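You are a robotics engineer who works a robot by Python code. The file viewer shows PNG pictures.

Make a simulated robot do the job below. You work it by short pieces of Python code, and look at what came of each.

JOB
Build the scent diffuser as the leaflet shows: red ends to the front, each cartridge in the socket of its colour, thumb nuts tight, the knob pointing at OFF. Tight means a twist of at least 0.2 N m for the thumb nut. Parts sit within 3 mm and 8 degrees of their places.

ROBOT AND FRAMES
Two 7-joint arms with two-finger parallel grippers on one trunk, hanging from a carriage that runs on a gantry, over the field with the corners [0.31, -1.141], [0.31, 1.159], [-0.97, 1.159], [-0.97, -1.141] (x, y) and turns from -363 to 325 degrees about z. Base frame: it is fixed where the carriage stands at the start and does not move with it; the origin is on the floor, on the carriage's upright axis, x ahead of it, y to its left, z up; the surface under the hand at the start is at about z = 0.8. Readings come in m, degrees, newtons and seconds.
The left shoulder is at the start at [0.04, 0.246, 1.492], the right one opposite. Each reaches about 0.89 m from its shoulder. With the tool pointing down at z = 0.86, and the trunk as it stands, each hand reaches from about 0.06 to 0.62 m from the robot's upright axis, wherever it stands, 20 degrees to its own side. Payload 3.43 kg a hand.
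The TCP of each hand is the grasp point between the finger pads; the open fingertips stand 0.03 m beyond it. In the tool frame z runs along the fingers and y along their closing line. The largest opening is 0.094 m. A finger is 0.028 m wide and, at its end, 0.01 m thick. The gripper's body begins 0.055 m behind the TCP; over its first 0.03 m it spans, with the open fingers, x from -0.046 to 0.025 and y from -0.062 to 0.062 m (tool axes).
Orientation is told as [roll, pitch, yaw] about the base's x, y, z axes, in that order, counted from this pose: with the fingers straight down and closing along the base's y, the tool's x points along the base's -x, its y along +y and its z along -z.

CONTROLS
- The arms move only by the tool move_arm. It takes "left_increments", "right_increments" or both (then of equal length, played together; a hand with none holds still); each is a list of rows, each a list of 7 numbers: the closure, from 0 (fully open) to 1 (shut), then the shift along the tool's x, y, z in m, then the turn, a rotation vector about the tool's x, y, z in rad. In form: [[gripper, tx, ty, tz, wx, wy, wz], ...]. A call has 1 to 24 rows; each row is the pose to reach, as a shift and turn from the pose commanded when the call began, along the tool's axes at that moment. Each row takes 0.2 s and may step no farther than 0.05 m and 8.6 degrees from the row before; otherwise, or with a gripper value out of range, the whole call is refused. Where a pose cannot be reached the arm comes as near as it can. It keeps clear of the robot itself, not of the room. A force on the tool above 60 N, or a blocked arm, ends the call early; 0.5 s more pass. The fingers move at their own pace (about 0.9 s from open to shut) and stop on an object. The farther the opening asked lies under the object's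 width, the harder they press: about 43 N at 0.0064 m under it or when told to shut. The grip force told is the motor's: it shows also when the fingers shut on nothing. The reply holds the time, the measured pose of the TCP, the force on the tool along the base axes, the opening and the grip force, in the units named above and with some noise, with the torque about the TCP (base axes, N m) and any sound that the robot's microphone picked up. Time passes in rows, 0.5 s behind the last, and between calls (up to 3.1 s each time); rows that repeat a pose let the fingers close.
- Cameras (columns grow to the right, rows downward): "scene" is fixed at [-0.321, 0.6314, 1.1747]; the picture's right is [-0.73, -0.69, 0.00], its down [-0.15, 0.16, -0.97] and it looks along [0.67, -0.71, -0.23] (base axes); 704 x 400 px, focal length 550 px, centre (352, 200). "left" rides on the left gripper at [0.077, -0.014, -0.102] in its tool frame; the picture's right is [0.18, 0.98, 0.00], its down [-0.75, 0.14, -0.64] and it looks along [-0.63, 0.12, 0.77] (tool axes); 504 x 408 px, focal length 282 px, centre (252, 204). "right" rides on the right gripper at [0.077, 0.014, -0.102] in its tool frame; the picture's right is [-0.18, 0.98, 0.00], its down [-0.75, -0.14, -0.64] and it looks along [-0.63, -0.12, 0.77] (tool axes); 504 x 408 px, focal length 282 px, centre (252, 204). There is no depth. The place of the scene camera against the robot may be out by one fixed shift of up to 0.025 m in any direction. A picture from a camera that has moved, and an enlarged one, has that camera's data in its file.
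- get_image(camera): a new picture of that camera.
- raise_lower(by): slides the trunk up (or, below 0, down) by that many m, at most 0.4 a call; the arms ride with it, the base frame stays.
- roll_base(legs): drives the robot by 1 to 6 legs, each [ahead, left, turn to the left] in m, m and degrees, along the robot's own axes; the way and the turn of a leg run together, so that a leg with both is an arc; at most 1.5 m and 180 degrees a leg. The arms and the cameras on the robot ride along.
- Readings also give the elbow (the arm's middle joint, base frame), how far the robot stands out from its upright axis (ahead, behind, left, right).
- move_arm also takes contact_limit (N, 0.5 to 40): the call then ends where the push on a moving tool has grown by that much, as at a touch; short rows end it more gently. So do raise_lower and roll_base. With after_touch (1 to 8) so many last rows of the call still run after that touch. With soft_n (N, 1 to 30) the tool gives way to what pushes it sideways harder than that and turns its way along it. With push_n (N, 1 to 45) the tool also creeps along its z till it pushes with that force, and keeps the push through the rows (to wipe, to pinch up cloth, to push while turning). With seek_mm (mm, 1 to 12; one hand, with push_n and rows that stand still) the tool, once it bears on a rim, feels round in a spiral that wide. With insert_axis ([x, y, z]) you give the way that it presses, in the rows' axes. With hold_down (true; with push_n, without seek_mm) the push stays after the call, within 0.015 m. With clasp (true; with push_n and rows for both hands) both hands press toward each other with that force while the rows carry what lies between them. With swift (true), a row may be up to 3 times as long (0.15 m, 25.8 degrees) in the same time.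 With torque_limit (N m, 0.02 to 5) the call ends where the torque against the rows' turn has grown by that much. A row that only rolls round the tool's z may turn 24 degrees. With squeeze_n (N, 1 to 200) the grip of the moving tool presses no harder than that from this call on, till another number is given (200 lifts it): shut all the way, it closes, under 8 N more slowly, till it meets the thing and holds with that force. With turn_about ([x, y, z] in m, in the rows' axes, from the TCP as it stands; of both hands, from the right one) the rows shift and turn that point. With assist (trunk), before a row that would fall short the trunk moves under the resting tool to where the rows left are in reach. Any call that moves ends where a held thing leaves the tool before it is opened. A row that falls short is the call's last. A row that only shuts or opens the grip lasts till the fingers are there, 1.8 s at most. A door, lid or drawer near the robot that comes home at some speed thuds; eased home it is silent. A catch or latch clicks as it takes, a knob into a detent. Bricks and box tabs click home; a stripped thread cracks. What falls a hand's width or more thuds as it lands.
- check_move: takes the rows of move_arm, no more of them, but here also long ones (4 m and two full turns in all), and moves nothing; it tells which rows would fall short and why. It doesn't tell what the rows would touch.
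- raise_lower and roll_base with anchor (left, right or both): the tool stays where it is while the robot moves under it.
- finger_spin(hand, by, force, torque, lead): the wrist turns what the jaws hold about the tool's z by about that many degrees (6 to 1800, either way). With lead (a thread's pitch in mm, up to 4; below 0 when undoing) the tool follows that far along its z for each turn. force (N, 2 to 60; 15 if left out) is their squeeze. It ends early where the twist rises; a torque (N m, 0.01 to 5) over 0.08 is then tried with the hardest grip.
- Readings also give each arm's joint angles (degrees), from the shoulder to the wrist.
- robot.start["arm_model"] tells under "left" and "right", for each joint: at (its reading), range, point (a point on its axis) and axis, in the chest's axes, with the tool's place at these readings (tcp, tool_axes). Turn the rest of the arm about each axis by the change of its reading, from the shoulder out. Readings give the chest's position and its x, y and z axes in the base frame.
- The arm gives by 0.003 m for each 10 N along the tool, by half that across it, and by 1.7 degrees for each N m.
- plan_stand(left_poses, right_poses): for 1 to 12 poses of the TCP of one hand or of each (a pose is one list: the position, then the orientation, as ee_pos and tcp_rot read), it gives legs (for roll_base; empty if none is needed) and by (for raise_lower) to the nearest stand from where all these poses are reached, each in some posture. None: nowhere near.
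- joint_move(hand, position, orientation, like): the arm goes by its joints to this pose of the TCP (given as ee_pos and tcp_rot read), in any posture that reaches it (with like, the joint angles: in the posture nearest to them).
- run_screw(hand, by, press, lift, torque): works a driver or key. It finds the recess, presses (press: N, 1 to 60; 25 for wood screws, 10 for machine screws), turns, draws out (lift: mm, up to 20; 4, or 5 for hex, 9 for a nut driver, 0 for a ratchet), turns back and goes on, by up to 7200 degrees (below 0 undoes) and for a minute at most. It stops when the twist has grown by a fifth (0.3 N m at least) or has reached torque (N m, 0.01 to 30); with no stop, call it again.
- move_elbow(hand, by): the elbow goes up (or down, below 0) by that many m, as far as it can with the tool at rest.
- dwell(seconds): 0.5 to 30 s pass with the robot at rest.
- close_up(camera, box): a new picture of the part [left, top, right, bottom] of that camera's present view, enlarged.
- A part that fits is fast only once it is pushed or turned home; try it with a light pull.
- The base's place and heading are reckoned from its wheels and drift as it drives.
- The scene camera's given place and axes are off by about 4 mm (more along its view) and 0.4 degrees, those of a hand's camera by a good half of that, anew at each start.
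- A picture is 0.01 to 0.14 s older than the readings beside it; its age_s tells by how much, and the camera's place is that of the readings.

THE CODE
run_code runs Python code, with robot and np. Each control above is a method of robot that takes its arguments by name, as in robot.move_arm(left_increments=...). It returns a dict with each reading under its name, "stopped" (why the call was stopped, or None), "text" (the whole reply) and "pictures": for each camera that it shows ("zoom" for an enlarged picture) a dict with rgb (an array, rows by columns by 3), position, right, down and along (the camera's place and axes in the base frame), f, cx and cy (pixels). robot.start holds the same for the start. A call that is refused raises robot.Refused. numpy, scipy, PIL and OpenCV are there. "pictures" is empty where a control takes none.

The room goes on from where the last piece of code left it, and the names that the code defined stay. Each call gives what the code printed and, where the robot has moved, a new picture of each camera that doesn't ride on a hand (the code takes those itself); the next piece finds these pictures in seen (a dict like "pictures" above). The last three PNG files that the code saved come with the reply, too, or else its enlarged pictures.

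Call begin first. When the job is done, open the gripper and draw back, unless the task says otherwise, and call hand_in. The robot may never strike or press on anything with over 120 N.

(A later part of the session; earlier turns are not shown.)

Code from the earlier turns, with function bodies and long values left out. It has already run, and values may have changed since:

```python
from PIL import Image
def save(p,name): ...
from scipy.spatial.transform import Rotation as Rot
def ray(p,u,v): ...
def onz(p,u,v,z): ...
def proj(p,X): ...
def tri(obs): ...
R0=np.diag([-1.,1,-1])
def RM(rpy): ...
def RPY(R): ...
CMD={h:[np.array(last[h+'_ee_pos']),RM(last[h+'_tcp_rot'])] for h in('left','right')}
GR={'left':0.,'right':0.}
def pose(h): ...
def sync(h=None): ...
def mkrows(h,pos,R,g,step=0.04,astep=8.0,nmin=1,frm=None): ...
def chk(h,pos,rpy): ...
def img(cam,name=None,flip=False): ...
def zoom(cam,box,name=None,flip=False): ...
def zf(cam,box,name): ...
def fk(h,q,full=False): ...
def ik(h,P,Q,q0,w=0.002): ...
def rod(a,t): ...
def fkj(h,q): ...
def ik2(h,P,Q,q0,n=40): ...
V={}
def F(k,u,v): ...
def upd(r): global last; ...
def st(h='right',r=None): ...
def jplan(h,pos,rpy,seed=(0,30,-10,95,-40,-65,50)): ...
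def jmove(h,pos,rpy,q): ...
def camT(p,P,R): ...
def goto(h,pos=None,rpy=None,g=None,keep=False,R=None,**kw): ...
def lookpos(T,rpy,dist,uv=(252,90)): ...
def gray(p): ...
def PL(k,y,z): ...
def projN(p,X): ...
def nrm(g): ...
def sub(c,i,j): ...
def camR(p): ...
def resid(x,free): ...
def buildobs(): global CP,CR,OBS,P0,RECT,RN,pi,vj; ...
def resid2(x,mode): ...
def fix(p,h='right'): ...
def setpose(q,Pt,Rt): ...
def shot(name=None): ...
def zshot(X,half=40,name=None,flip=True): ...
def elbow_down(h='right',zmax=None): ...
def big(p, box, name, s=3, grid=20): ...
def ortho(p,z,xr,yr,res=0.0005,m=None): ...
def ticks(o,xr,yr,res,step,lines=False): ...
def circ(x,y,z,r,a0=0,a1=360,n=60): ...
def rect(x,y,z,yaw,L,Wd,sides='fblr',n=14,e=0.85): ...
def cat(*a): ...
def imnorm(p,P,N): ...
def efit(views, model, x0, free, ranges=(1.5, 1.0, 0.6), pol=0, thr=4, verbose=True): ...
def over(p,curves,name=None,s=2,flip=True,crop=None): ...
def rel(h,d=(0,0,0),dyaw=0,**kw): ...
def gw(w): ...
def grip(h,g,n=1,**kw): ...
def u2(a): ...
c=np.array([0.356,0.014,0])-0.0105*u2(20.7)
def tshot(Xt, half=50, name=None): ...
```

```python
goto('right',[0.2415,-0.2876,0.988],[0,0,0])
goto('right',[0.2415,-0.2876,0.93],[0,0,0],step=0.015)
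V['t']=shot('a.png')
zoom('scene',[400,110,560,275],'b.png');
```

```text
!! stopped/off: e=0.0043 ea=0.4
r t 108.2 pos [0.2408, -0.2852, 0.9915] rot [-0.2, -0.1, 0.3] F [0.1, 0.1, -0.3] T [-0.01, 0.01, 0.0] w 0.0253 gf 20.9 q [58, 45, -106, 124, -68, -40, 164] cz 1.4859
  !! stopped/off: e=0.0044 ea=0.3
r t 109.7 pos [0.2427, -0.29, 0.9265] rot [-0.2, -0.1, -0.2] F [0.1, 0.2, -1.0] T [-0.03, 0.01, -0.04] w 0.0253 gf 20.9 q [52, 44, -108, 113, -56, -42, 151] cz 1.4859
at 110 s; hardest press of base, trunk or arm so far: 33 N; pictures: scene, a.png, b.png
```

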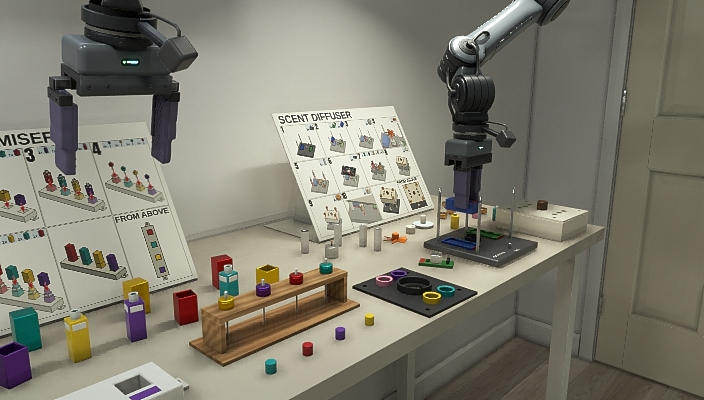

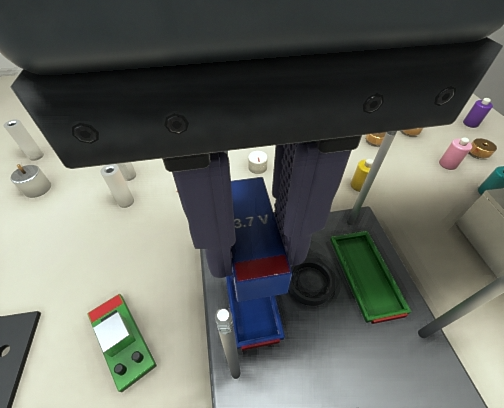

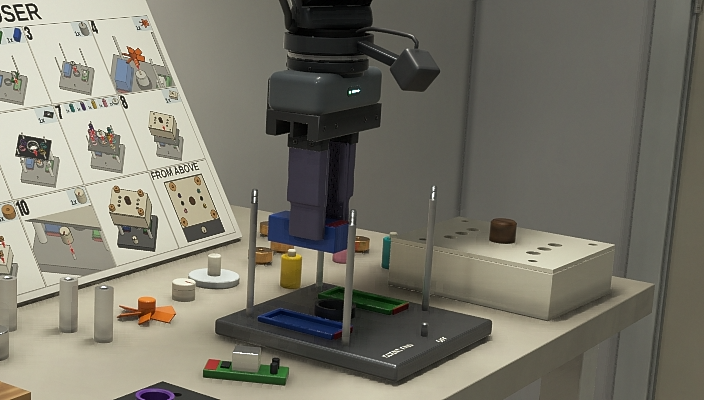

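```python
def goto(h,pos=None,rpy=None,g=None,keep=True,R=None,step=0.04,astep=8.0,hold=0,nmin=1,quiet=False,**kw):
    if pos is None: pos=CMD[h][0].copy()
    pos=np.array(pos,float)
    if R is None: R=CMD[h][1].copy() if rpy is None else RM(rpy)
    if g is None: g=GR[h]
    GR[h]=g
    while True:
        rows=mkrows(h,pos,R,g,step,astep,nmin)
        more=len(rows)+hold>24
        rows=rows[:min(24,len(rows)-1)] if more else rows+[rows[-1]]*hold
        r=upd(robot.move_arm(**{h+'_increments':rows},**kw))
        p0,Rc=CMD[h]; L=np.array(rows[-1])
        CMD[h]=[p0+Rc@L[1:4],Rc@Rot.from_rotvec(L[4:]).as_matrix()]
        pm,Rm=pose(h)
        e=np.linalg.norm(pm-CMD[h][0]); ea=np.degrees(Rot.from_matrix(Rm.T@CMD[h][1]).magnitude())
        if r['stopped'] or e>0.008 or ea>2.5 or 'out of reach' in r['text']:
            print('  !! stopped/off: e=%.4f ea=%.1f'%(e,ea)); sync(h); st(h); r['bad']=True; return r
        if not more: break
    if not quiet: st(h)
    return r
def go(*a,**k):
    r=goto('right',*a,**k)
    if r.get('bad'): raise RuntimeError('move ended early')
    return r
def settle(t=0.5): return upd(robot.dwell(seconds=t))
for i in range(3): settle(); st()
def basemodel(x,i=0):
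    bx,by,bz,yaw,dy,L,Wd,rr,hz=x[:9]
    ey=u2(yaw+90);c=np.array([bx,by,bz])
    return cat(rect(*(c+ey*dy),yaw,L,Wd,'bl'),rect(*(c-ey*dy),yaw,L,Wd,'br'),circ(bx,by,bz+hz,rr,-100,100,30),rect(*(c+ey*dy),yaw,L-0.006,Wd-0.006,'f'),rect(*(c-ey*dy),yaw,L-0.006,Wd-0.006,'f'))
for kx in('z1','z2'):
    x=efit([V[kx]],basemodel,[0.2497,-0.3353,0.818,0,0.0474,0.0725,0.034,0.018,0.003],[0,1,3,4,5,6,7])
over(V['z2'],[basemodel(x)],'a.png');
```

```text
r t 110.2 pos [0.2428, -0.29, 0.9267] rot [-0.2, -0.1, -0.2] F [-0.3, -0.1, -0.3] T [-0.01, 0.0, -0.01] w 0.0253 gf 20.8 q [52, 44, -108, 113, -56, -42, 151] cz 1.4859
r t 110.7 pos [0.2429, -0.29, 0.9267] rot [-0.2, -0.1, -0.2] F [0.9, -0.3, -0.8] T [0.01, 0.05, 0.01] w 0.0253 gf 21.5 q [52, 44, -108, 113, -56, -42, 151] cz 1.4859
r t 111.2 pos [0.2428, -0.29, 0.9267] rot [-0.2, -0.1, -0.2] F [0.7, 0.0, -0.6] T [0.0, -0.03, 0.01] w 0.0253 gf 20.9 q [52, 44, -108, 113, -56, -42, 151] cz 1.4859
fit [ 0.2497 -0.3353  0.818  -0.0598  0.0593  0.0736  0.0105  0.0187  0.003 ] n 107 mad mm 0.06 inl 0.93
fit [ 0.2498 -0.3351  0.818   0.0245  0.157   0.0725 -0.1841  0.018   0.003 ] n 74 mad mm 0.06 inl 0.91
at 111 s; hardest press of base, trunk or arm so far: 33 N; pictures: scene, a.png
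```

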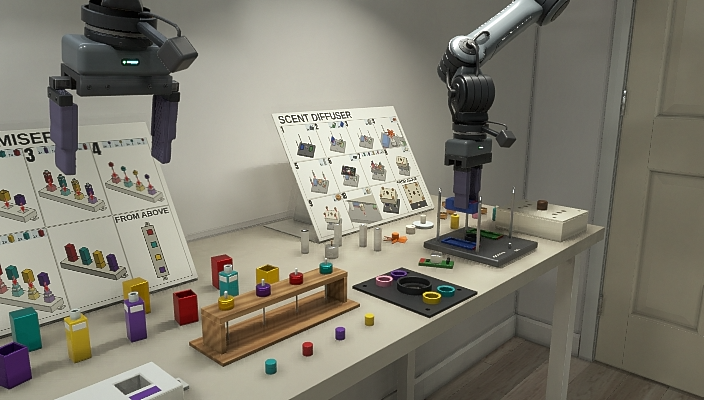

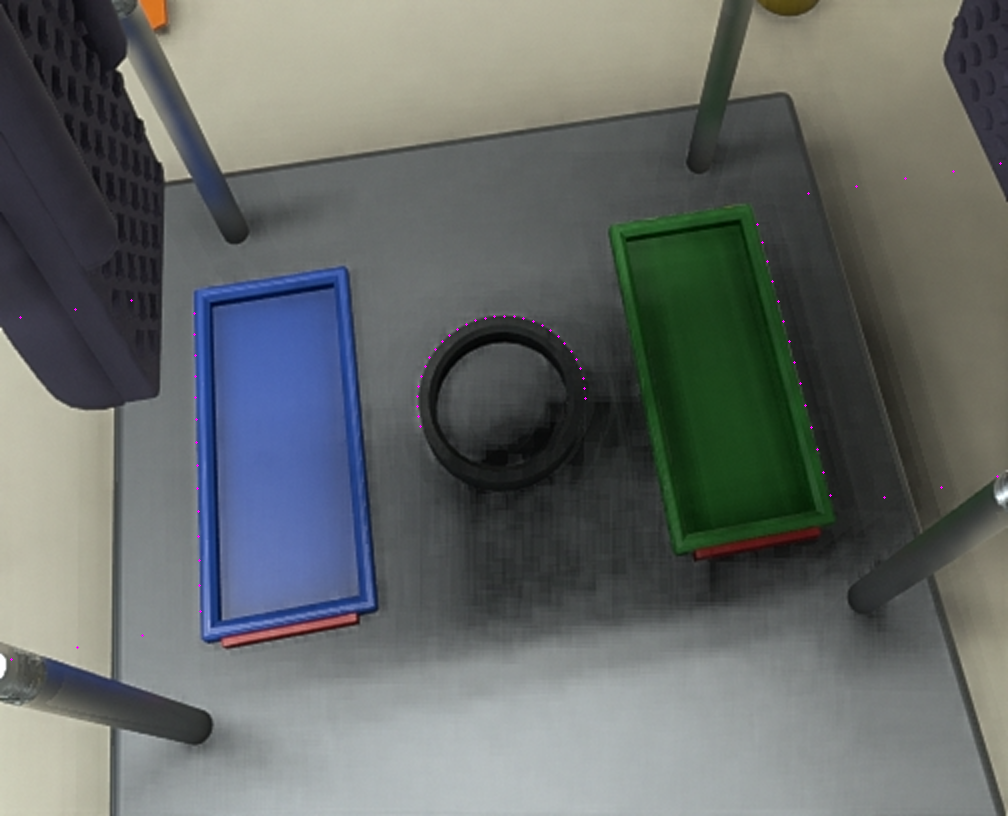

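```python
sync('right')
BX,BY=0.2497,-0.3352
o=ortho(V['z1'],0.818,(0.20,0.30),(-0.41,-0.26),0.00015); Image.fromarray(ticks(o,(0.20,0.30),(-0.41,-0.26),0.00015,0.01)).save('b.png')
go([0.2415,-0.2876,0.868],[0,0,0],step=0.01,contact_limit=5); settle(); st()
V['t']=zshot([0.235,-0.32,0.818],130)
def baymodel(x,i=0):
    bx,by,bz,yaw=x[:4]; ey=u2(yaw+90);c=np.array([bx,by,bz])
    return cat(rect(*(c+ey*.0475),yaw,.0728,.034,'lr'),rect(*(c-ey*.0475),yaw,.0728,.034,'br'),rect(*(c+ey*.0475),yaw,.0728,.034,'f'),rect(*(c-ey*.0475),yaw,.0728,.034,'f'))
over(V['t'],[baymodel([BX,BY,0.818,0])],'a.png');
```

```text
r t 114.0 pos [0.2406, -0.2874, 0.8683] rot [0.2, 0.4, -0.1] F [0.7, 0.2, -0.4] T [0.02, -0.01, 0.02] w 0.0253 gf 20.7 q [48, 40, -110, 103, -46, -40, 142] cz 1.4816
r t 114.5 pos [0.2405, -0.2876, 0.8684] rot [0.2, 0.4, -0.1] F [1.0, 0.7, -1.7] T [-0.03, 0.03, -0.02] w 0.0253 gf 21.0 q [48, 40, -110, 103, -46, -40, 142] cz 1.4816
at 114 s; hardest press of base, trunk or arm so far: 33 N; pictures: scene, b.png, a.png
```

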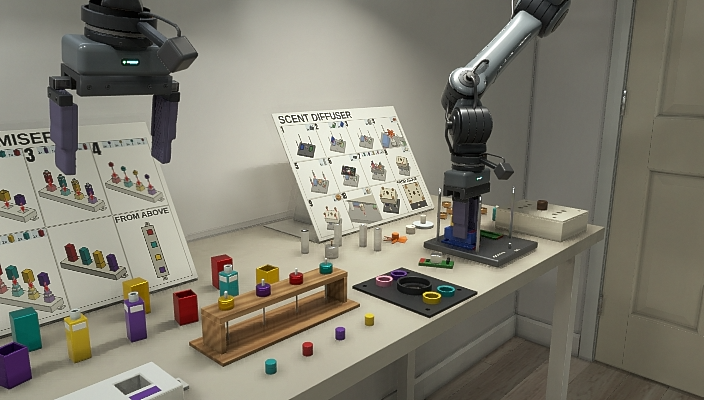

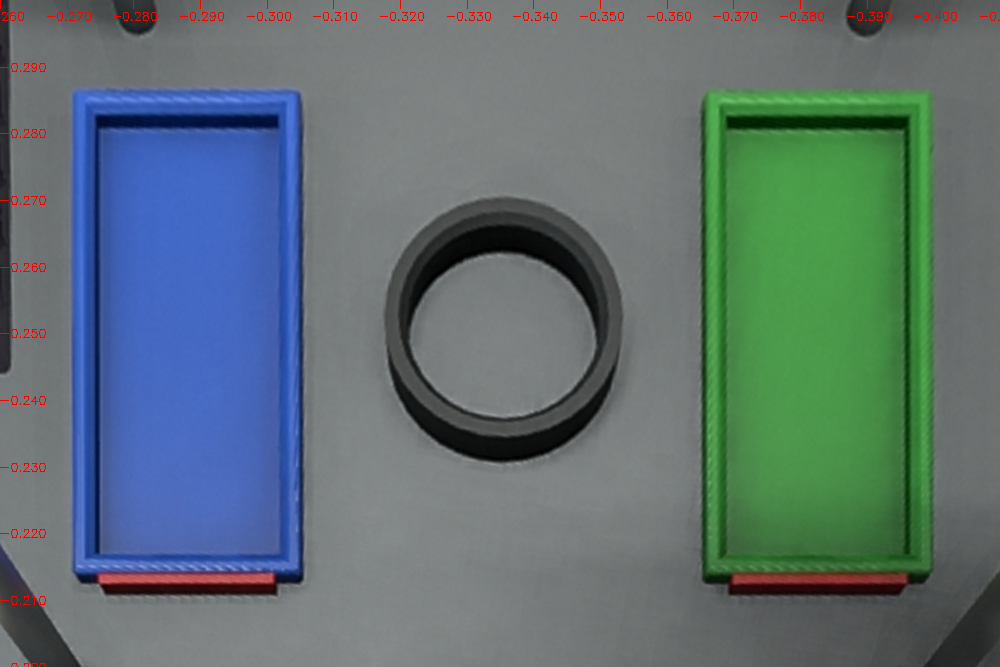

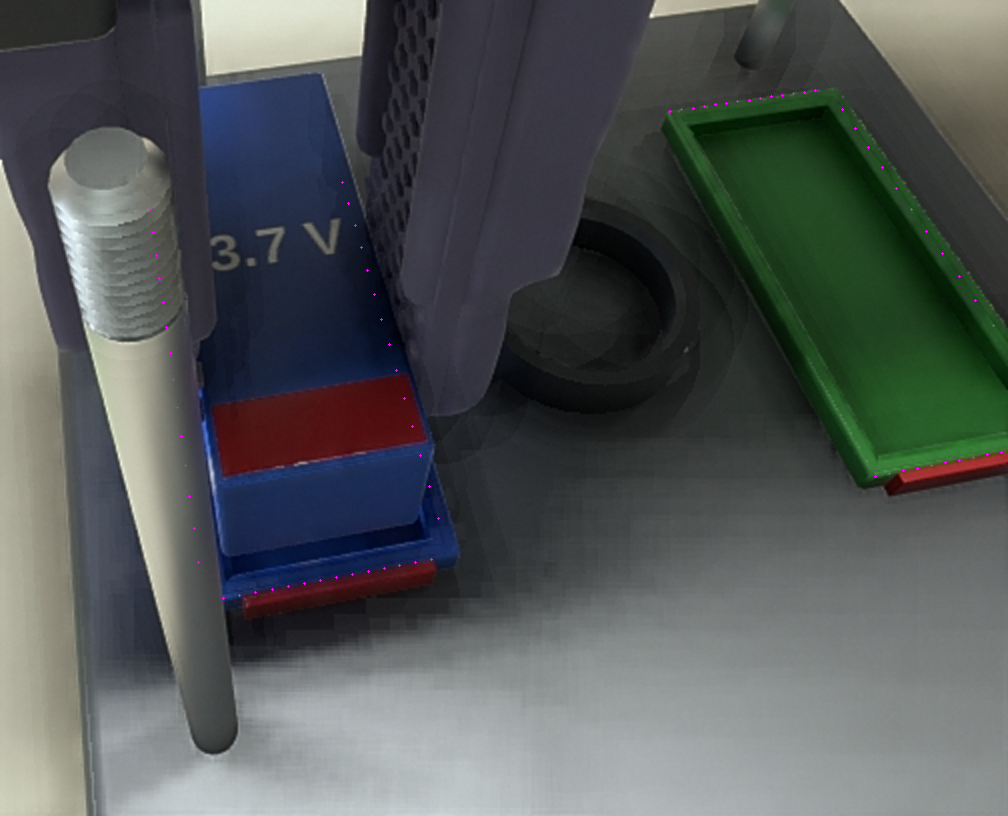

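```python
def baymodel2(x,i=0):
    bx,by,bz,yaw=x[:4]; ey=u2(yaw+90);c=np.array([bx,by,bz])
    return cat(rect(*(c-ey*.0475),yaw,.0728,.034,'br'),rect(*(c+ey*.0475),yaw,.0728,.034,'f',e=0.6),rect(*(c-ey*.0475),yaw,.0728,.034,'f',e=0.6))
x=efit([V['t']],baymodel2,[BX,BY,0.818,0],[0,1,3])
def inworld(p,Xh):
    Pt,Rt=p['tool']; return Pt+Rt@R0.T@np.array(Xh)
b=inworld(V['t'],[0.0082,-0.0003,-0.0405]); d=np.array([x[0],x[1]+0.0475,0])-b; print(b,d,RPY(V['t']['tool'][1]))
rel('right',[d[0],d[1],-0.005])
r=rel('right',[0,0,-0.016],step=0.002,contact_limit=6)
V['t']=zshot([0.235,-0.30,0.818],100,'a.png')
```

```text
fit [ 0.2496 -0.3333  0.818   0.0206] n 51 mad mm 0.03 inl 0.96
[ 0.2475 -0.2871  0.8268] [ 0.0021  0.0013 -0.8268] [ 0.146   0.4422 -0.1003]
r t 115.0 pos [0.2422, -0.287, 0.8641] rot [0.2, 0.4, -0.1] F [0.2, 0.9, -0.4] T [-0.06, 0.0, -0.01] w 0.0253 gf 21.6 q [47, 40, -110, 102, -45, -39, 141] cz 1.4816
   >> stopped in row 4 (right hand): the force on the tool changed by as much as was asked; the commanded pose now lies on the row's line, as far along as the tool got
  !! stopped/off: e=0.0143 ea=0.3
r t 116.3 pos [0.2429, -0.2861, 0.8613] rot [0.0, -0.1, -0.3] F [-1.0, -1.2, 0.7] T [0.0, -0.01, -0.02] w 0.0253 gf 21.1 q [47, 40, -110, 101, -44, -40, 141] cz 1.4816
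at 116 s; hardest press of base, trunk or arm so far: 33 N; pictures: scene, a.png
```

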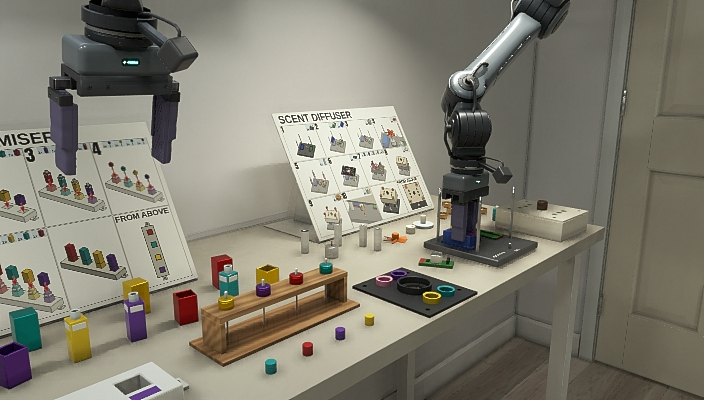

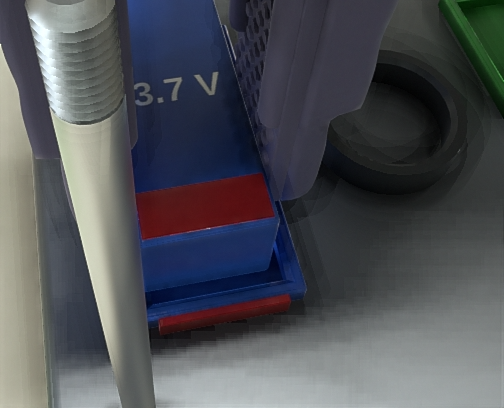

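```python
V['t']=zshot([0.218,-0.29,0.82],45)
Pt,Rt=V['t']['tool']; print(Pt,RPY(Rt))
bb=[inworld(V['t'],q) for q in rect(0.0082,-0.0003,-0.0405,0,0.064,0.026)[0]]
over(V['t'],[baymodel([BX,BY,0.818,0]),np.array(bb)],'a.png')
zoom('scene',[435,215,505,255],'b.png');
```

```text
[ 0.2425 -0.2859  0.8606] [-0.0229 -0.0445 -0.2595]
at 116 s; hardest press of base, trunk or arm so far: 33 N; pictures: a.png, b.png
```

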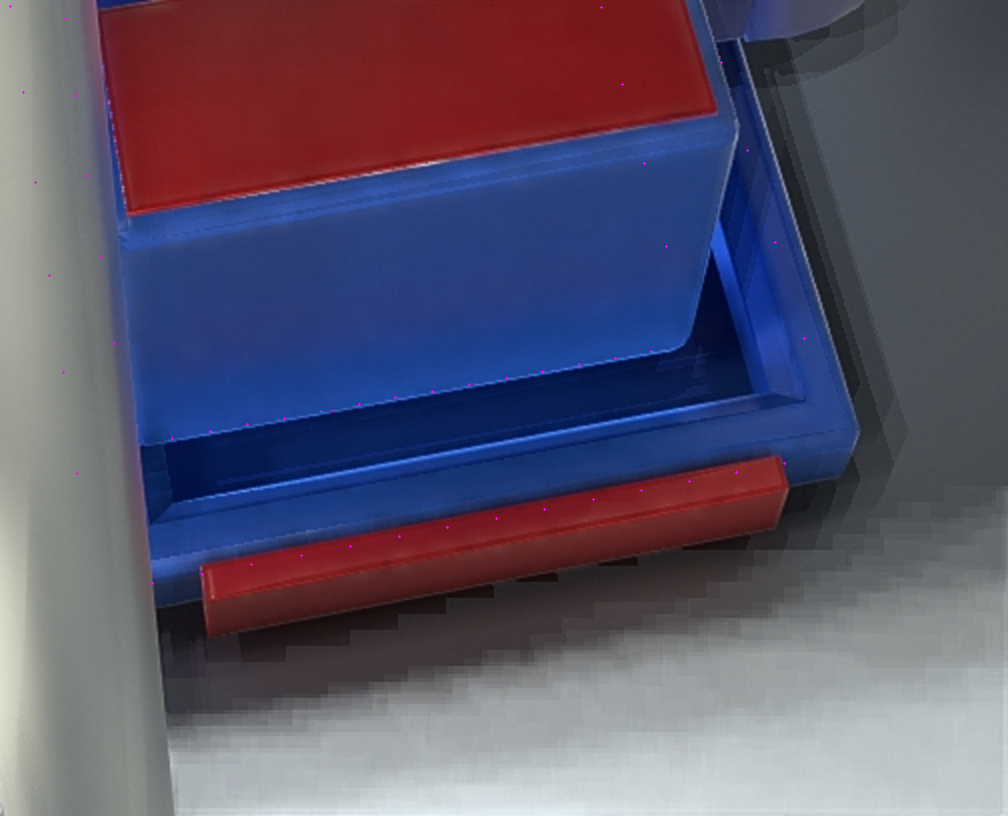

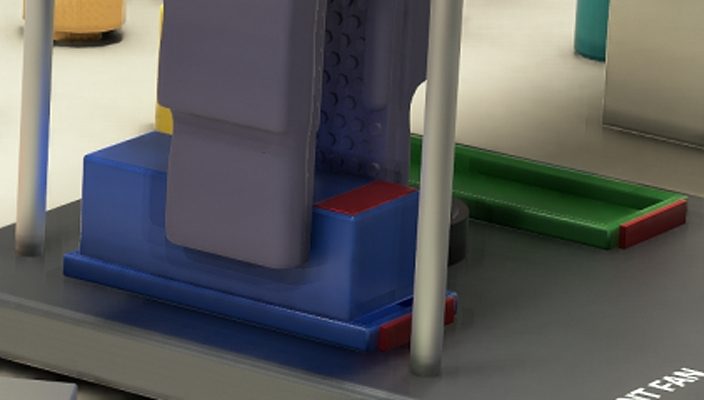

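```python
rel('right',[0,0,0.002],quiet=True)
rel('right',[-0.0012,-0.0021,0]); 
r=rel('right',[0,0,-0.012],step=0.0015,contact_limit=6)
V['t']=zshot([0.218,-0.29,0.82],55,'a.png')
zoom('scene',[435,215,505,255],'b.png');
```

```text
r t 117.4 pos [0.2414, -0.2875, 0.8628] rot [0.5, 0.3, 0.3] F [0.2, -0.6, -0.3] T [0.01, 0.0, 0.01] w 0.0253 gf 21.0 q [47, 40, -110, 102, -44, -40, 140] cz 1.4816
   >> heard: snap / stopped in row 5 (right hand): the force on the tool changed by as much as was asked; the commanded pose now lies on the row's line, as far along as the tool got
  !! stopped/off: e=0.0063 ea=0.5
r t 119.0 pos [0.2423, -0.2896, 0.8574] rot [0.1, 0.1, 0.2] F [-0.8, -2.2, 0.9] T [-0.1, -0.17, -0.03] w 0.0253 gf 21.4 q [46, 40, -110, 101, -44, -40, 139] cz 1.4816
at 119 s; hardest press of base, trunk or arm so far: 33 N; pictures: scene, a.png, b.png
```

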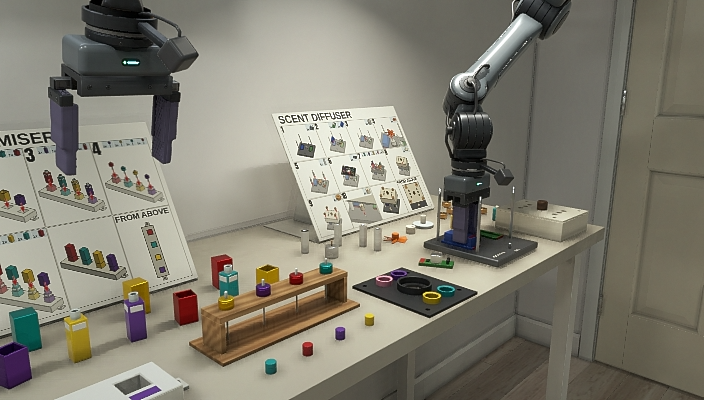

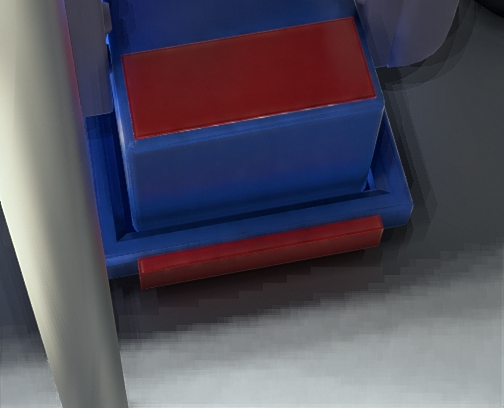

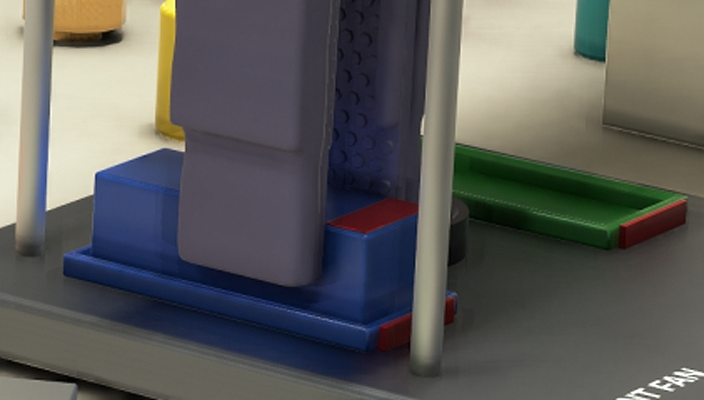

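```python
r=rel('right',[0,0,-0.005],step=0.001,contact_limit=10)
rel('right',[0,0,0.0003],quiet=True)
grip('right',gw(0.036))
rel('right',[0,0,0.03],step=0.01)
V['t']=zshot([0.25,-0.30,0.82],100,'a.png')
zoom('scene',[435,215,505,255],'b.png');
```

```text
>> stopped in row 5 (right hand): the force on the tool changed by as much as was asked; the commanded pose now lies on the row's line, as far along as the tool got
  !! stopped/off: e=0.0050 ea=0.1
r t 120.6 pos [0.2423, -0.2896, 0.8574] rot [0.2, 0.1, 0.2] F [-0.1, -3.2, 0.5] T [-0.07, -0.12, 0.01] w 0.0253 gf 20.4 q [46, 40, -110, 101, -44, -40, 139] cz 1.4815
r t 121.9 pos [0.2405, -0.2886, 0.8582] rot [0.3, 0.2, 0.1] F [-0.6, -0.3, -1.4] T [0.06, 0.02, 0.02] w 0.0361 gf 0.2 q [46, 40, -110, 101, -44, -39, 139] cz 1.4816
r t 122.9 pos [0.2413, -0.2893, 0.8872] rot [0.3, 0.2, 0.1] F [0.1, 0.0, 0.4] T [0.02, 0.0, 0.01] w 0.0361 gf 0.0 q [48, 43, -108, 106, -49, -41, 143] cz 1.4816
at 123 s; hardest press of base, trunk or arm so far: 33 N; pictures: scene, a.png, b.png
```

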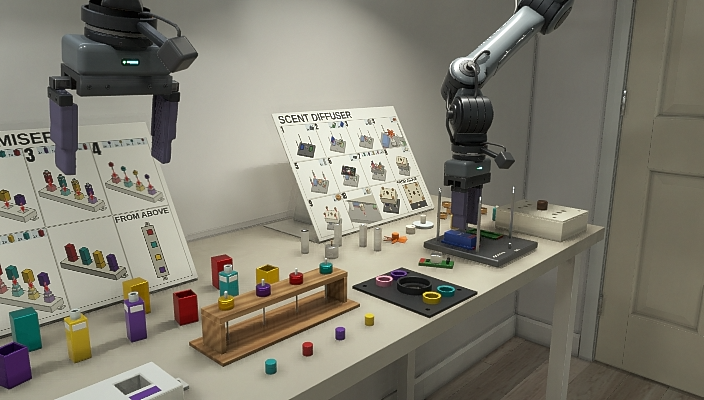

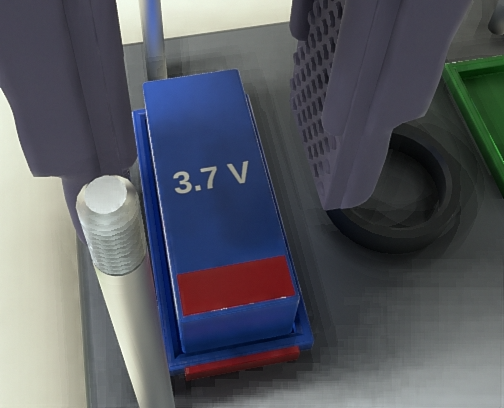

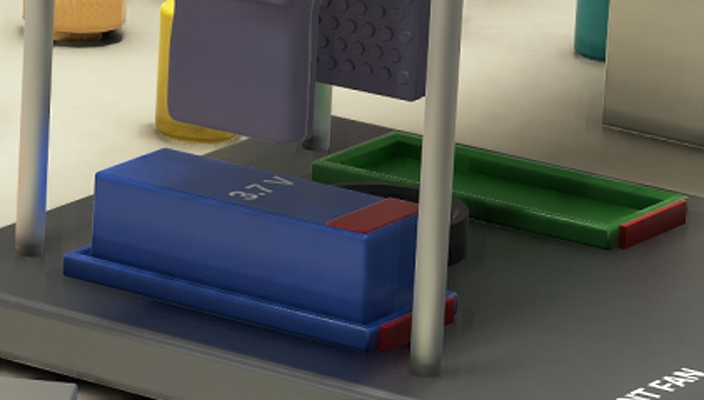

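```python
go([0.2415,-0.288,0.985],[0,0,0],step=0.02,quiet=True)
go([0.25,-0.19,0.985],[0,0,100])
go([0.255,-0.18,0.97],[0,0,205]); settle(); st(); sync('right')
V['bd1']=zshot([0.238,-0.19,0.81],60,'a.png')
go([0.265,-0.175,0.90],[0,0,205],step=0.015); settle(); st()
V['bd2']=zshot([0.238,-0.19,0.81],75,'b.png')
```

```text
r t 127.3 pos [0.2494, -0.1872, 0.9845] rot [0.0, 0.0, 99.8] F [-0.4, -0.2, 0.7] T [0.04, -0.01, -0.01] w 0.0361 gf 0.0 q [64, 24, -112, 116, -70, -35, 81] cz 1.4843
r t 130.5 pos [0.2548, -0.1794, 0.9683] rot [0.0, 0.0, -155.2] F [-0.1, -1.0, -0.7] T [-0.01, -0.01, 0.02] w 0.0361 gf 0.1 q [75, 15, -127, 113, -57, -29, -20] cz 1.4835
r t 131.0 pos [0.255, -0.1792, 0.9685] rot [0.0, 0.0, -155.3] F [0.8, 0.1, -0.2] T [0.0, 0.01, -0.03] w 0.0361 gf 0.1 q [75, 15, -127, 114, -57, -29, -20] cz 1.4836
r t 132.4 pos [0.2639, -0.1764, 0.9023] rot [0.0, -0.1, -154.7] F [0.3, -0.8, -0.8] T [0.02, 0.0, -0.01] w 0.0361 gf 0.1 q [66, 14, -128, 100, -50, -30, -32] cz 1.4839
r t 132.9 pos [0.2641, -0.1764, 0.9025] rot [0.0, 0.0, -154.7] F [-0.2, -0.1, -0.9] T [0.0, 0.0, 0.05] w 0.0361 gf 0.1 q [66, 14, -128, 100, -50, -30, -32] cz 1.4839
at 133 s; hardest press of base, trunk or arm so far: 33 N; pictures: scene, a.png, b.png
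```

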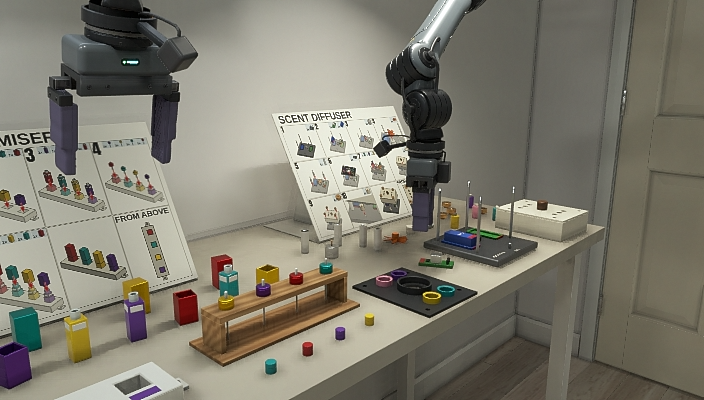

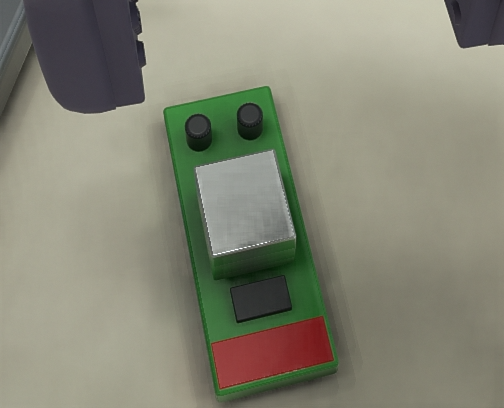

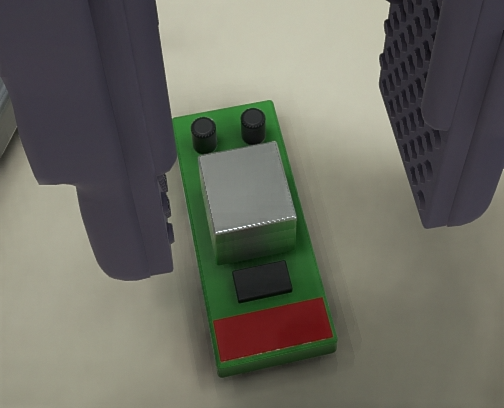

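```python
def quad(kx,pts,z):
    C=np.array([onz(*F(kx,*q),z) for q in pts]); print(' ',kx,C.mean(0),'W',np.linalg.norm(C[0]-C[1]).round(4),np.linalg.norm(C[2]-C[3]).round(4),'L',np.linalg.norm(C[0]-C[3]).round(4),'yaw',np.degrees(np.arctan2(*((C[0]+C[1]-C[2]-C[3])[[1,0]]))).round(1)); return C.mean(0)
for z in(0.804,0.806):
    quad('bd1',[(163,107),(270,85),(339,365),(216,395)],z); quad('bd2',[(172,118),(273,99),(337,341),(218,367)],z)
for z in(0.818,0.820,0.822):
    quad('bd1',[(194,166),(274,150),(296,238),(212,256)],z); quad('bd2',[(198,156),(277,141),(297,217),(215,233)],z)
print(onz(*F('bd2',218,263),0.805),onz(*F('bd2',296,247),0.805),onz(*F('bd2',215,233),0.820),onz(*F('bd2',297,217),0.820))
print(onz(*F('bd2',220,378),0.800),onz(*F('bd2',218,367),0.805))
```

```text
bd1 [ 0.2397 -0.1905  0.804 ] W 0.0261 0.0259 L 0.0643 yaw -152.7
  bd2 [ 0.2387 -0.1892  0.804 ] W 0.0261 0.0257 L 0.0642 yaw -152.7
  bd1 [ 0.2404 -0.1903  0.806 ] W 0.0259 0.0257 L 0.0639 yaw -152.7
  bd2 [ 0.2398 -0.1889  0.806 ] W 0.0258 0.0254 L 0.0636 yaw -152.7
  bd1 [ 0.2392 -0.1906  0.818 ] W 0.0178 0.0179 L 0.0198 yaw -152.3
  bd2 [ 0.2378 -0.1894  0.818 ] W 0.0183 0.018 L 0.0198 yaw -152.1
  bd1 [ 0.24   -0.1904  0.82  ] W 0.0177 0.0177 L 0.0196 yaw -152.3
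  bd2 [ 0.2389 -0.189   0.82  ] W 0.0181 0.0178 L 0.0195 yaw -152.1
  bd1 [ 0.2407 -0.1901  0.822 ] W 0.0175 0.0176 L 0.0195 yaw -152.3
  bd2 [ 0.24   -0.1886  0.822 ] W 0.0179 0.0176 L 0.0193 yaw -152.1
[ 0.2513 -0.1926  0.805 ] [ 0.243  -0.1766  0.805 ] [ 0.2516 -0.1923  0.82  ] [ 0.2436 -0.1765  0.82  ]
[ 0.274  -0.1854  0.8   ] [ 0.2735 -0.1857  0.805 ]
at 133 s; hardest press of base, trunk or arm so far: 33 N; pictures: none, as the robot has not moved
```

```python
c=np.array([0.2390,-0.1893,0])-0.008*u2(207.3)
go([c[0],c[1],0.865],[0,0,207.3],g=gw(0.036),step=0.02)
go([c[0],c[1],0.8395],[0,0,207.3],step=0.01,contact_limit=6)
V['t']=shot('b.png')
grip('right',1.0,squeeze_n=20); zg=pose('right')[0][2]
rel('right',[0,0,0.02],step=0.01)
_,V['h']=tshot([0.0,0,-0.03],85,'a.png')
```

```text
r t 134.0 pos [0.2438, -0.1852, 0.8666] rot [0.1, -0.1, -152.5] F [0.6, 0.2, 0.0] T [0.0, 0.0, -0.01] w 0.0361 gf 0.1 q [60, 16, -126, 96, -47, -34, -41] cz 1.483
r t 135.5 pos [0.2457, -0.1862, 0.8405] rot [0.0, -0.2, -152.4] F [-0.9, 0.4, 0.4] T [0.0, -0.02, 0.02] w 0.0361 gf 0.0 q [57, 15, -127, 91, -44, -32, -44] cz 1.483
r t 137.1 pos [0.2456, -0.1862, 0.8404] rot [0.0, -0.2, -152.4] F [-0.9, 0.0, 0.4] T [0.0, -0.01, 0.02] w 0.0169 gf 16.7 q [57, 15, -127, 91, -44, -32, -44] cz 1.483
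r t 138.0 pos [0.2453, -0.1861, 0.8596] rot [0.0, -0.2, -152.5] F [-0.6, 0.0, 0.3] T [0.04, -0.01, -0.01] w 0.0169 gf 16.9 q [59, 16, -126, 95, -47, -34, -42] cz 1.483
at 138 s; hardest press of base, trunk or arm so far: 33 N; pictures: scene, b.png, a.png
```

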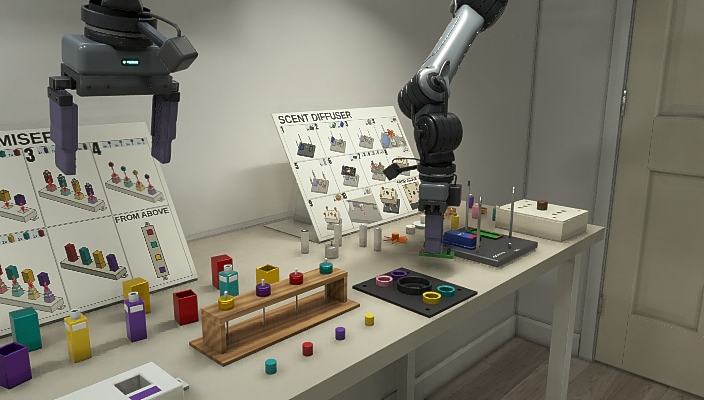

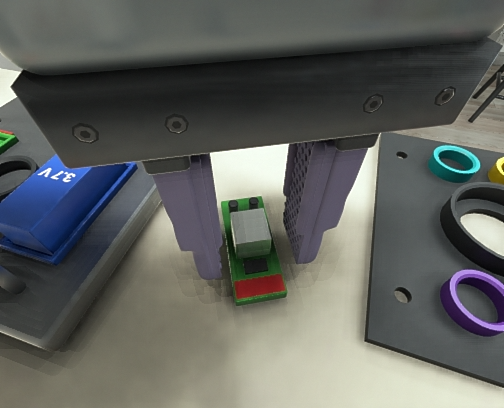

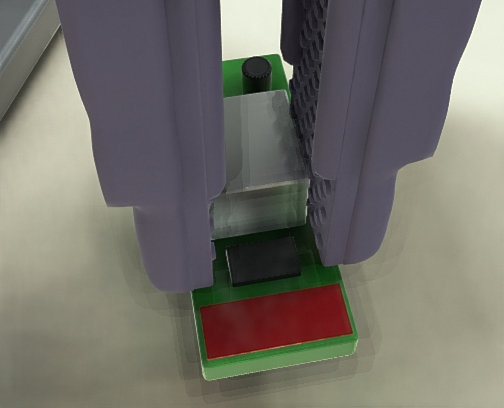

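```python
for z in(-0.0345,-0.0365):
    print([onz(*F('h',*q),z) for q in((202,365),(358,339),(282,54))])
rel('right',[0,0,0.128],step=0.03,quiet=True)
go([0.25,-0.29,0.988],[0,0,100],quiet=True)
go([0.2425,-0.3827,0.985],[0,0,0]); settle(); st(); 
go([0.2425,-0.3827,0.94],[0,0,0],step=0.015); settle(); st(); print(CMD['right'][0],RPY(CMD['right'][1]))
V['t']=shot('a.png')
```

```text
[array([-0.0256,  0.0128, -0.0345]), array([-0.026 , -0.0131, -0.0345]), array([ 0.0377, -0.0138, -0.0345])]
[array([-0.0249,  0.0128, -0.0365]), array([-0.0252, -0.0135, -0.0365]), array([ 0.0394, -0.0142, -0.0365])]
r t 145.8 pos [0.2415, -0.3808, 0.9869] rot [0.2, 0.1, 0.1] F [-0.6, 0.1, -0.7] T [-0.02, 0.02, -0.01] w 0.0169 gf 16.3 q [53, 65, -101, 124, -58, -36, 140] cz 1.4834
r t 146.3 pos [0.2415, -0.3806, 0.9869] rot [0.1, 0.0, 0.3] F [-0.2, -0.5, -0.9] T [-0.01, 0.01, 0.03] w 0.0169 gf 16.4 q [53, 65, -101, 124, -59, -36, 140] cz 1.4834
r t 148.0 pos [0.2426, -0.3803, 0.9422] rot [0.2, 0.0, 0.3] F [0.5, -0.1, -0.1] T [-0.01, 0.0, 0.03] w 0.0169 gf 16.5 q [50, 62, -104, 117, -50, -37, 134] cz 1.4831
r t 148.5 pos [0.2427, -0.3803, 0.9422] rot [0.2, 0.0, 0.3] F [-0.3, -0.5, -1.0] T [0.04, -0.02, -0.04] w 0.0169 gf 17.1 q [50, 62, -104, 117, -50, -37, 134] cz 1.4831
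[ 0.2425 -0.3827  0.94  ] [ 0.  0. -0.]
at 149 s; hardest press of base, trunk or arm so far: 33 N; pictures: scene, a.png
```

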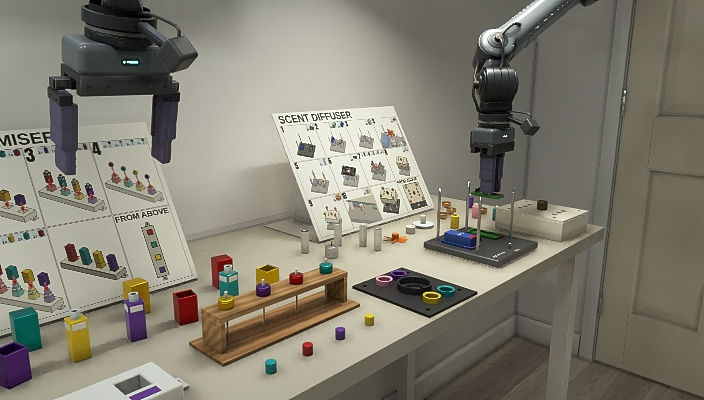

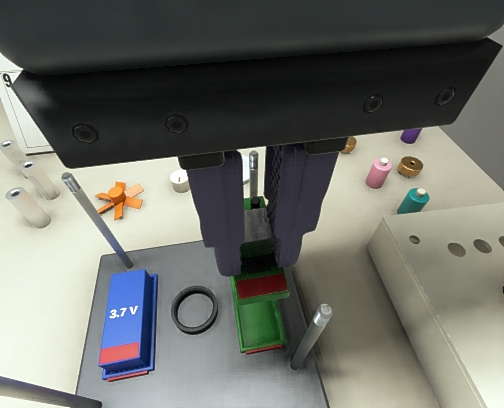

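```python
sync('right')
go([0.2425,-0.3822,0.872],[0,0,0.5],step=0.01,contact_limit=5); settle(); st()
V['t']=zshot([0.22,-0.3827,0.82],45)
def one_bay(x,i=0): return rect(x[0],x[1],x[2],x[3],.0728,.034,'flr',n=40,e=0.95)
over(V['t'],[one_bay([BX,BY-0.0475,0.820,0])],'a.png');
```

```text
r t 151.8 pos [0.2401, -0.3823, 0.8719] rot [0.2, 0.0, 0.3] F [-0.7, 0.4, -0.5] T [0.02, 0.05, -0.02] w 0.0169 gf 16.7 q [44, 56, -105, 105, -39, -36, 125] cz 1.4831
r t 152.3 pos [0.2401, -0.3822, 0.8717] rot [0.2, 0.0, 0.3] F [0.0, 0.2, 0.6] T [0.0, -0.01, -0.01] w 0.0169 gf 16.9 q [44, 56, -105, 105, -39, -36, 125] cz 1.4831
at 152 s; hardest press of base, trunk or arm so far: 33 N; pictures: scene, a.png
```

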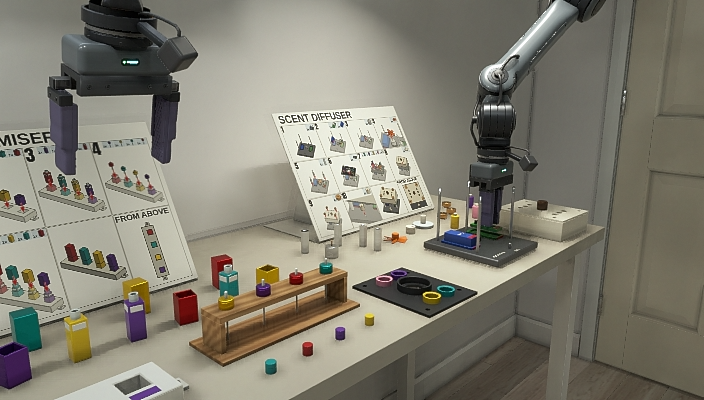

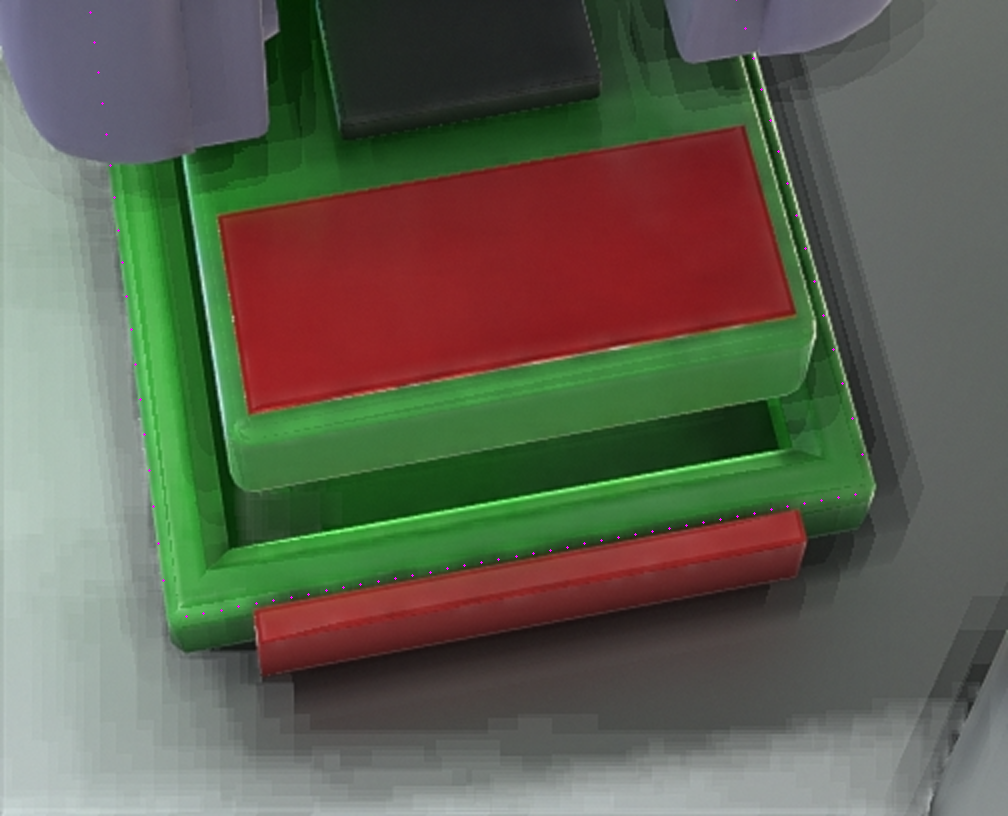

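```python
b=inworld(V['t'],[0.0066,-0.0006,-0.0404]); d=np.array([BX,BY-0.0476,0])-b; print(b,d,RPY(V['t']['tool'][1]))
rel('right',[d[0],d[1],-0.004])
r=rel('right',[0,0,-0.018],step=0.0015,contact_limit=8)
V['t']=zshot([0.22,-0.3827,0.82],55,'a.png')
zoom('scene',[455,210,525,250],'b.png');
```

```text
[ 0.247  -0.3828  0.8316] [ 0.0027 -0.     -0.8316] [0.1261 0.0299 0.2845]
r t 152.9 pos [0.2435, -0.3829, 0.8668] rot [0.2, 0.1, 0.3] F [0.7, 0.4, -0.3] T [-0.01, 0.0, -0.01] w 0.0169 gf 16.4 q [43, 55, -105, 104, -38, -35, 124] cz 1.4831
   >> heard: snap / stopped in row 11 (right hand): the force on the tool changed by as much as was asked; the commanded pose now lies on the row's line, as far along as the tool got
  !! stopped/off: e=0.0073 ea=0.2
r t 155.5 pos [0.2435, -0.3836, 0.857] rot [0.1, 0.0, 0.3] F [-1.1, -0.2, 1.1] T [-0.02, -0.03, 0.0] w 0.0169 gf 16.5 q [43, 54, -107, 102, -36, -35, 124] cz 1.4825
at 156 s; hardest press of base, trunk or arm so far: 33 N; pictures: scene, a.png, b.png
```

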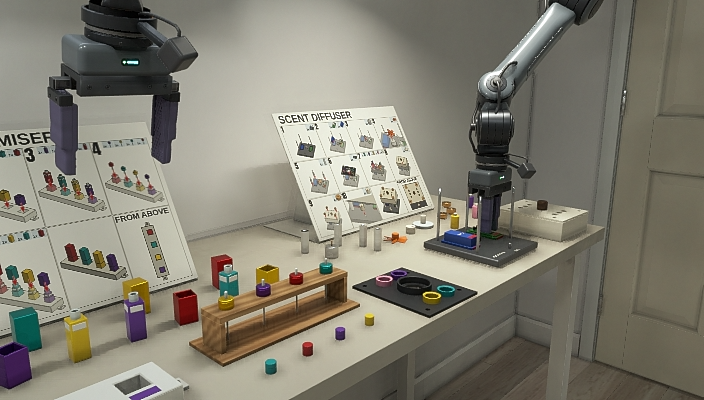

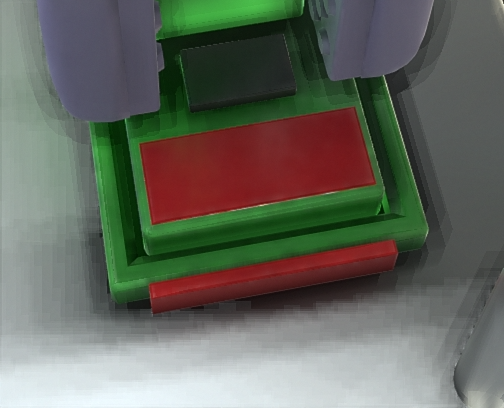

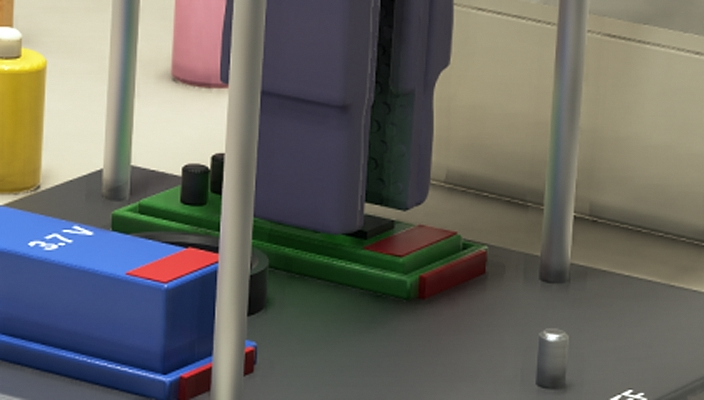

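```python
rel('right',[0,0,0.0003],quiet=True)
grip('right',gw(0.030))
rel('right',[0,0,0.03],step=0.01,quiet=True)
rel('right',[0,0,0.09],step=0.03,quiet=True)
go([0.33,-0.2,0.98],[0,0,0],g=gw(0.07),quiet=True)
go([0.385,-0.087,0.93],[0,0,0]); settle(); sync('right')
V['m1']=zshot([0.415,-0.085,0.82],42,'a.png')
go([0.37,-0.087,0.875],[0,0,0],step=0.02); settle()
V['m2']=zshot([0.415,-0.085,0.82],50,'b.png')
```

```text
r t 157.0 pos [0.2455, -0.3829, 0.8565] rot [0.1, 0.0, 0.3] F [-0.1, 0.0, 0.5] T [0.01, 0.02, 0.01] w 0.03 gf 0.0 q [43, 54, -106, 101, -37, -34, 124] cz 1.4826
r t 162.2 pos [0.3838, -0.0879, 0.9273] rot [-0.2, 0.2, 0.2] F [0.3, -0.1, 0.0] T [0.02, 0.0, 0.02] w 0.0701 gf 0.1 q [56, 6, -96, 72, -69, -29, 153] cz 1.4845
r t 163.6 pos [0.3722, -0.0868, 0.8773] rot [-0.4, 0.1, -0.2] F [0.5, 0.2, 0.4] T [-0.03, -0.03, 0.01] w 0.0701 gf 0.1 q [52, 4, -100, 65, -62, -29, 148] cz 1.4841
at 164 s; hardest press of base, trunk or arm so far: 33 N; pictures: scene, a.png, b.png
```

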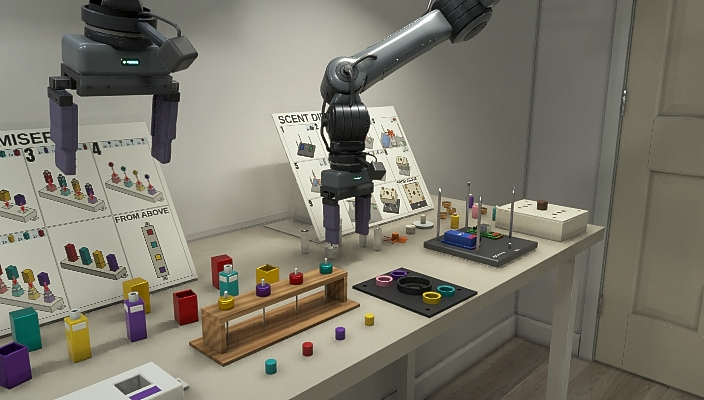

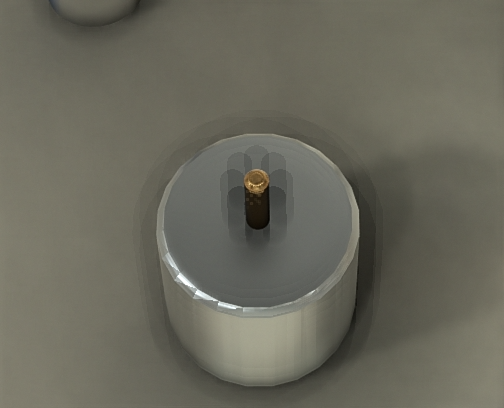

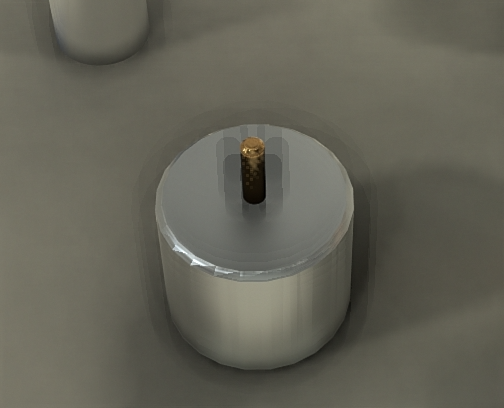

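```python
def imnorm(p,P,N):
    uv=projN(p,P)
    if N.shape[1]==6: T=N[:,3:];N=N[:,:3]
    else: T=np.cross(N,[0,0,1.])
    t=projN(p,P+T*1e-4)-uv; t/=np.linalg.norm(t,axis=1,keepdims=True)
    n=np.c_[t[:,1],-t[:,0]]; s=np.sign(((projN(p,P+N*1e-4)-uv)*n).sum(1)); return uv,n*s[:,None]
def six(m): return (m[0],m[1]) if m[1].shape[1]==6 else (m[0],np.c_[m[1],np.cross(m[1],[0,0,1.])])
def cat(*a): a=[six(m) for m in a]; return np.vstack([x[0] for x in a]),np.vstack([x[1] for x in a])
def azi(p,x,y): return np.degrees(np.arctan2(y-p['position'][1],x-p['position'][0]))
def sides(p,x,y,z0,z1,r,n=10):
    a=azi(p,x,y); D=np.hypot(x-p['position'][0],y-p['position'][1]); b=90+np.degrees(np.arcsin(min(r/D,0.99)))
    P=[];N=[]
    for s in(1,-1):
        nn=u2(a+s*b)
        for z in np.linspace(z0,z1,n): P.append(np.array([x,y,z])+r*nn);N.append(np.r_[nn,0,0,1])
    return np.array(P),np.array(N)
def cyl(p,x,y,z0,z1,r,parts='tbs',w=80):
    a=azi(p,x,y); L=[]
    if 't' in parts: L.append(circ(x,y,z1,r,a-w,a+w,24))
    if 'T' in parts: L.append(circ(x,y,z1,r,0,360,48))
    if 'b' in parts: L.append(circ(x,y,z0,r,a+180-w+10,a+180+w-10,24))
    if 's' in parts: L.append(sides(p,x,y,z0+0.15*(z1-z0),z1-0.15*(z1-z0),r))
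    return cat(*L)
for kx,c0 in(('m1',(258,222)),('m2',(254,198))):
    p=V[kx]; c=onz(*F(kx,*c0),0.824)
    mm=lambda x,i: cyl(p,x[0],x[1],0.8,x[2],x[3])
    x=efit([p],mm,[c[0],c[1],0.824,0.014],[0,1,2,3],ranges=(2.5,1.5,0.7))
    over(p,[mm(x,0)],'a.png' if kx=='m1' else 'b.png',s=1)
    o,d=ray(*F(kx,*((256,179) if kx=='m1' else (252,145)))); t=(x[0]-o[0])/d[0]; print('shaft top',o+t*d)
```

```text
code63:12: RuntimeWarning: invalid value encountered in arcsin
  a=azi(p,x,y); D=np.hypot(x-p['position'][0],y-p['position'][1]); b=90+np.degrees(np.arcsin(min(r/D,0.99)))
fit [ 0.4118 -0.0851  0.8219  0.0135] n 67 mad mm 0.03 inl 0.93
shaft top [ 0.4118 -0.0852  0.8336]
fit [ 0.4131 -0.0846  0.822   0.0136] n 67 mad mm 0.03 inl 0.97
shaft top [ 0.4131 -0.0847  0.8337]
at 164 s; hardest press of base, trunk or arm so far: 33 N; pictures: a.png, b.png
```

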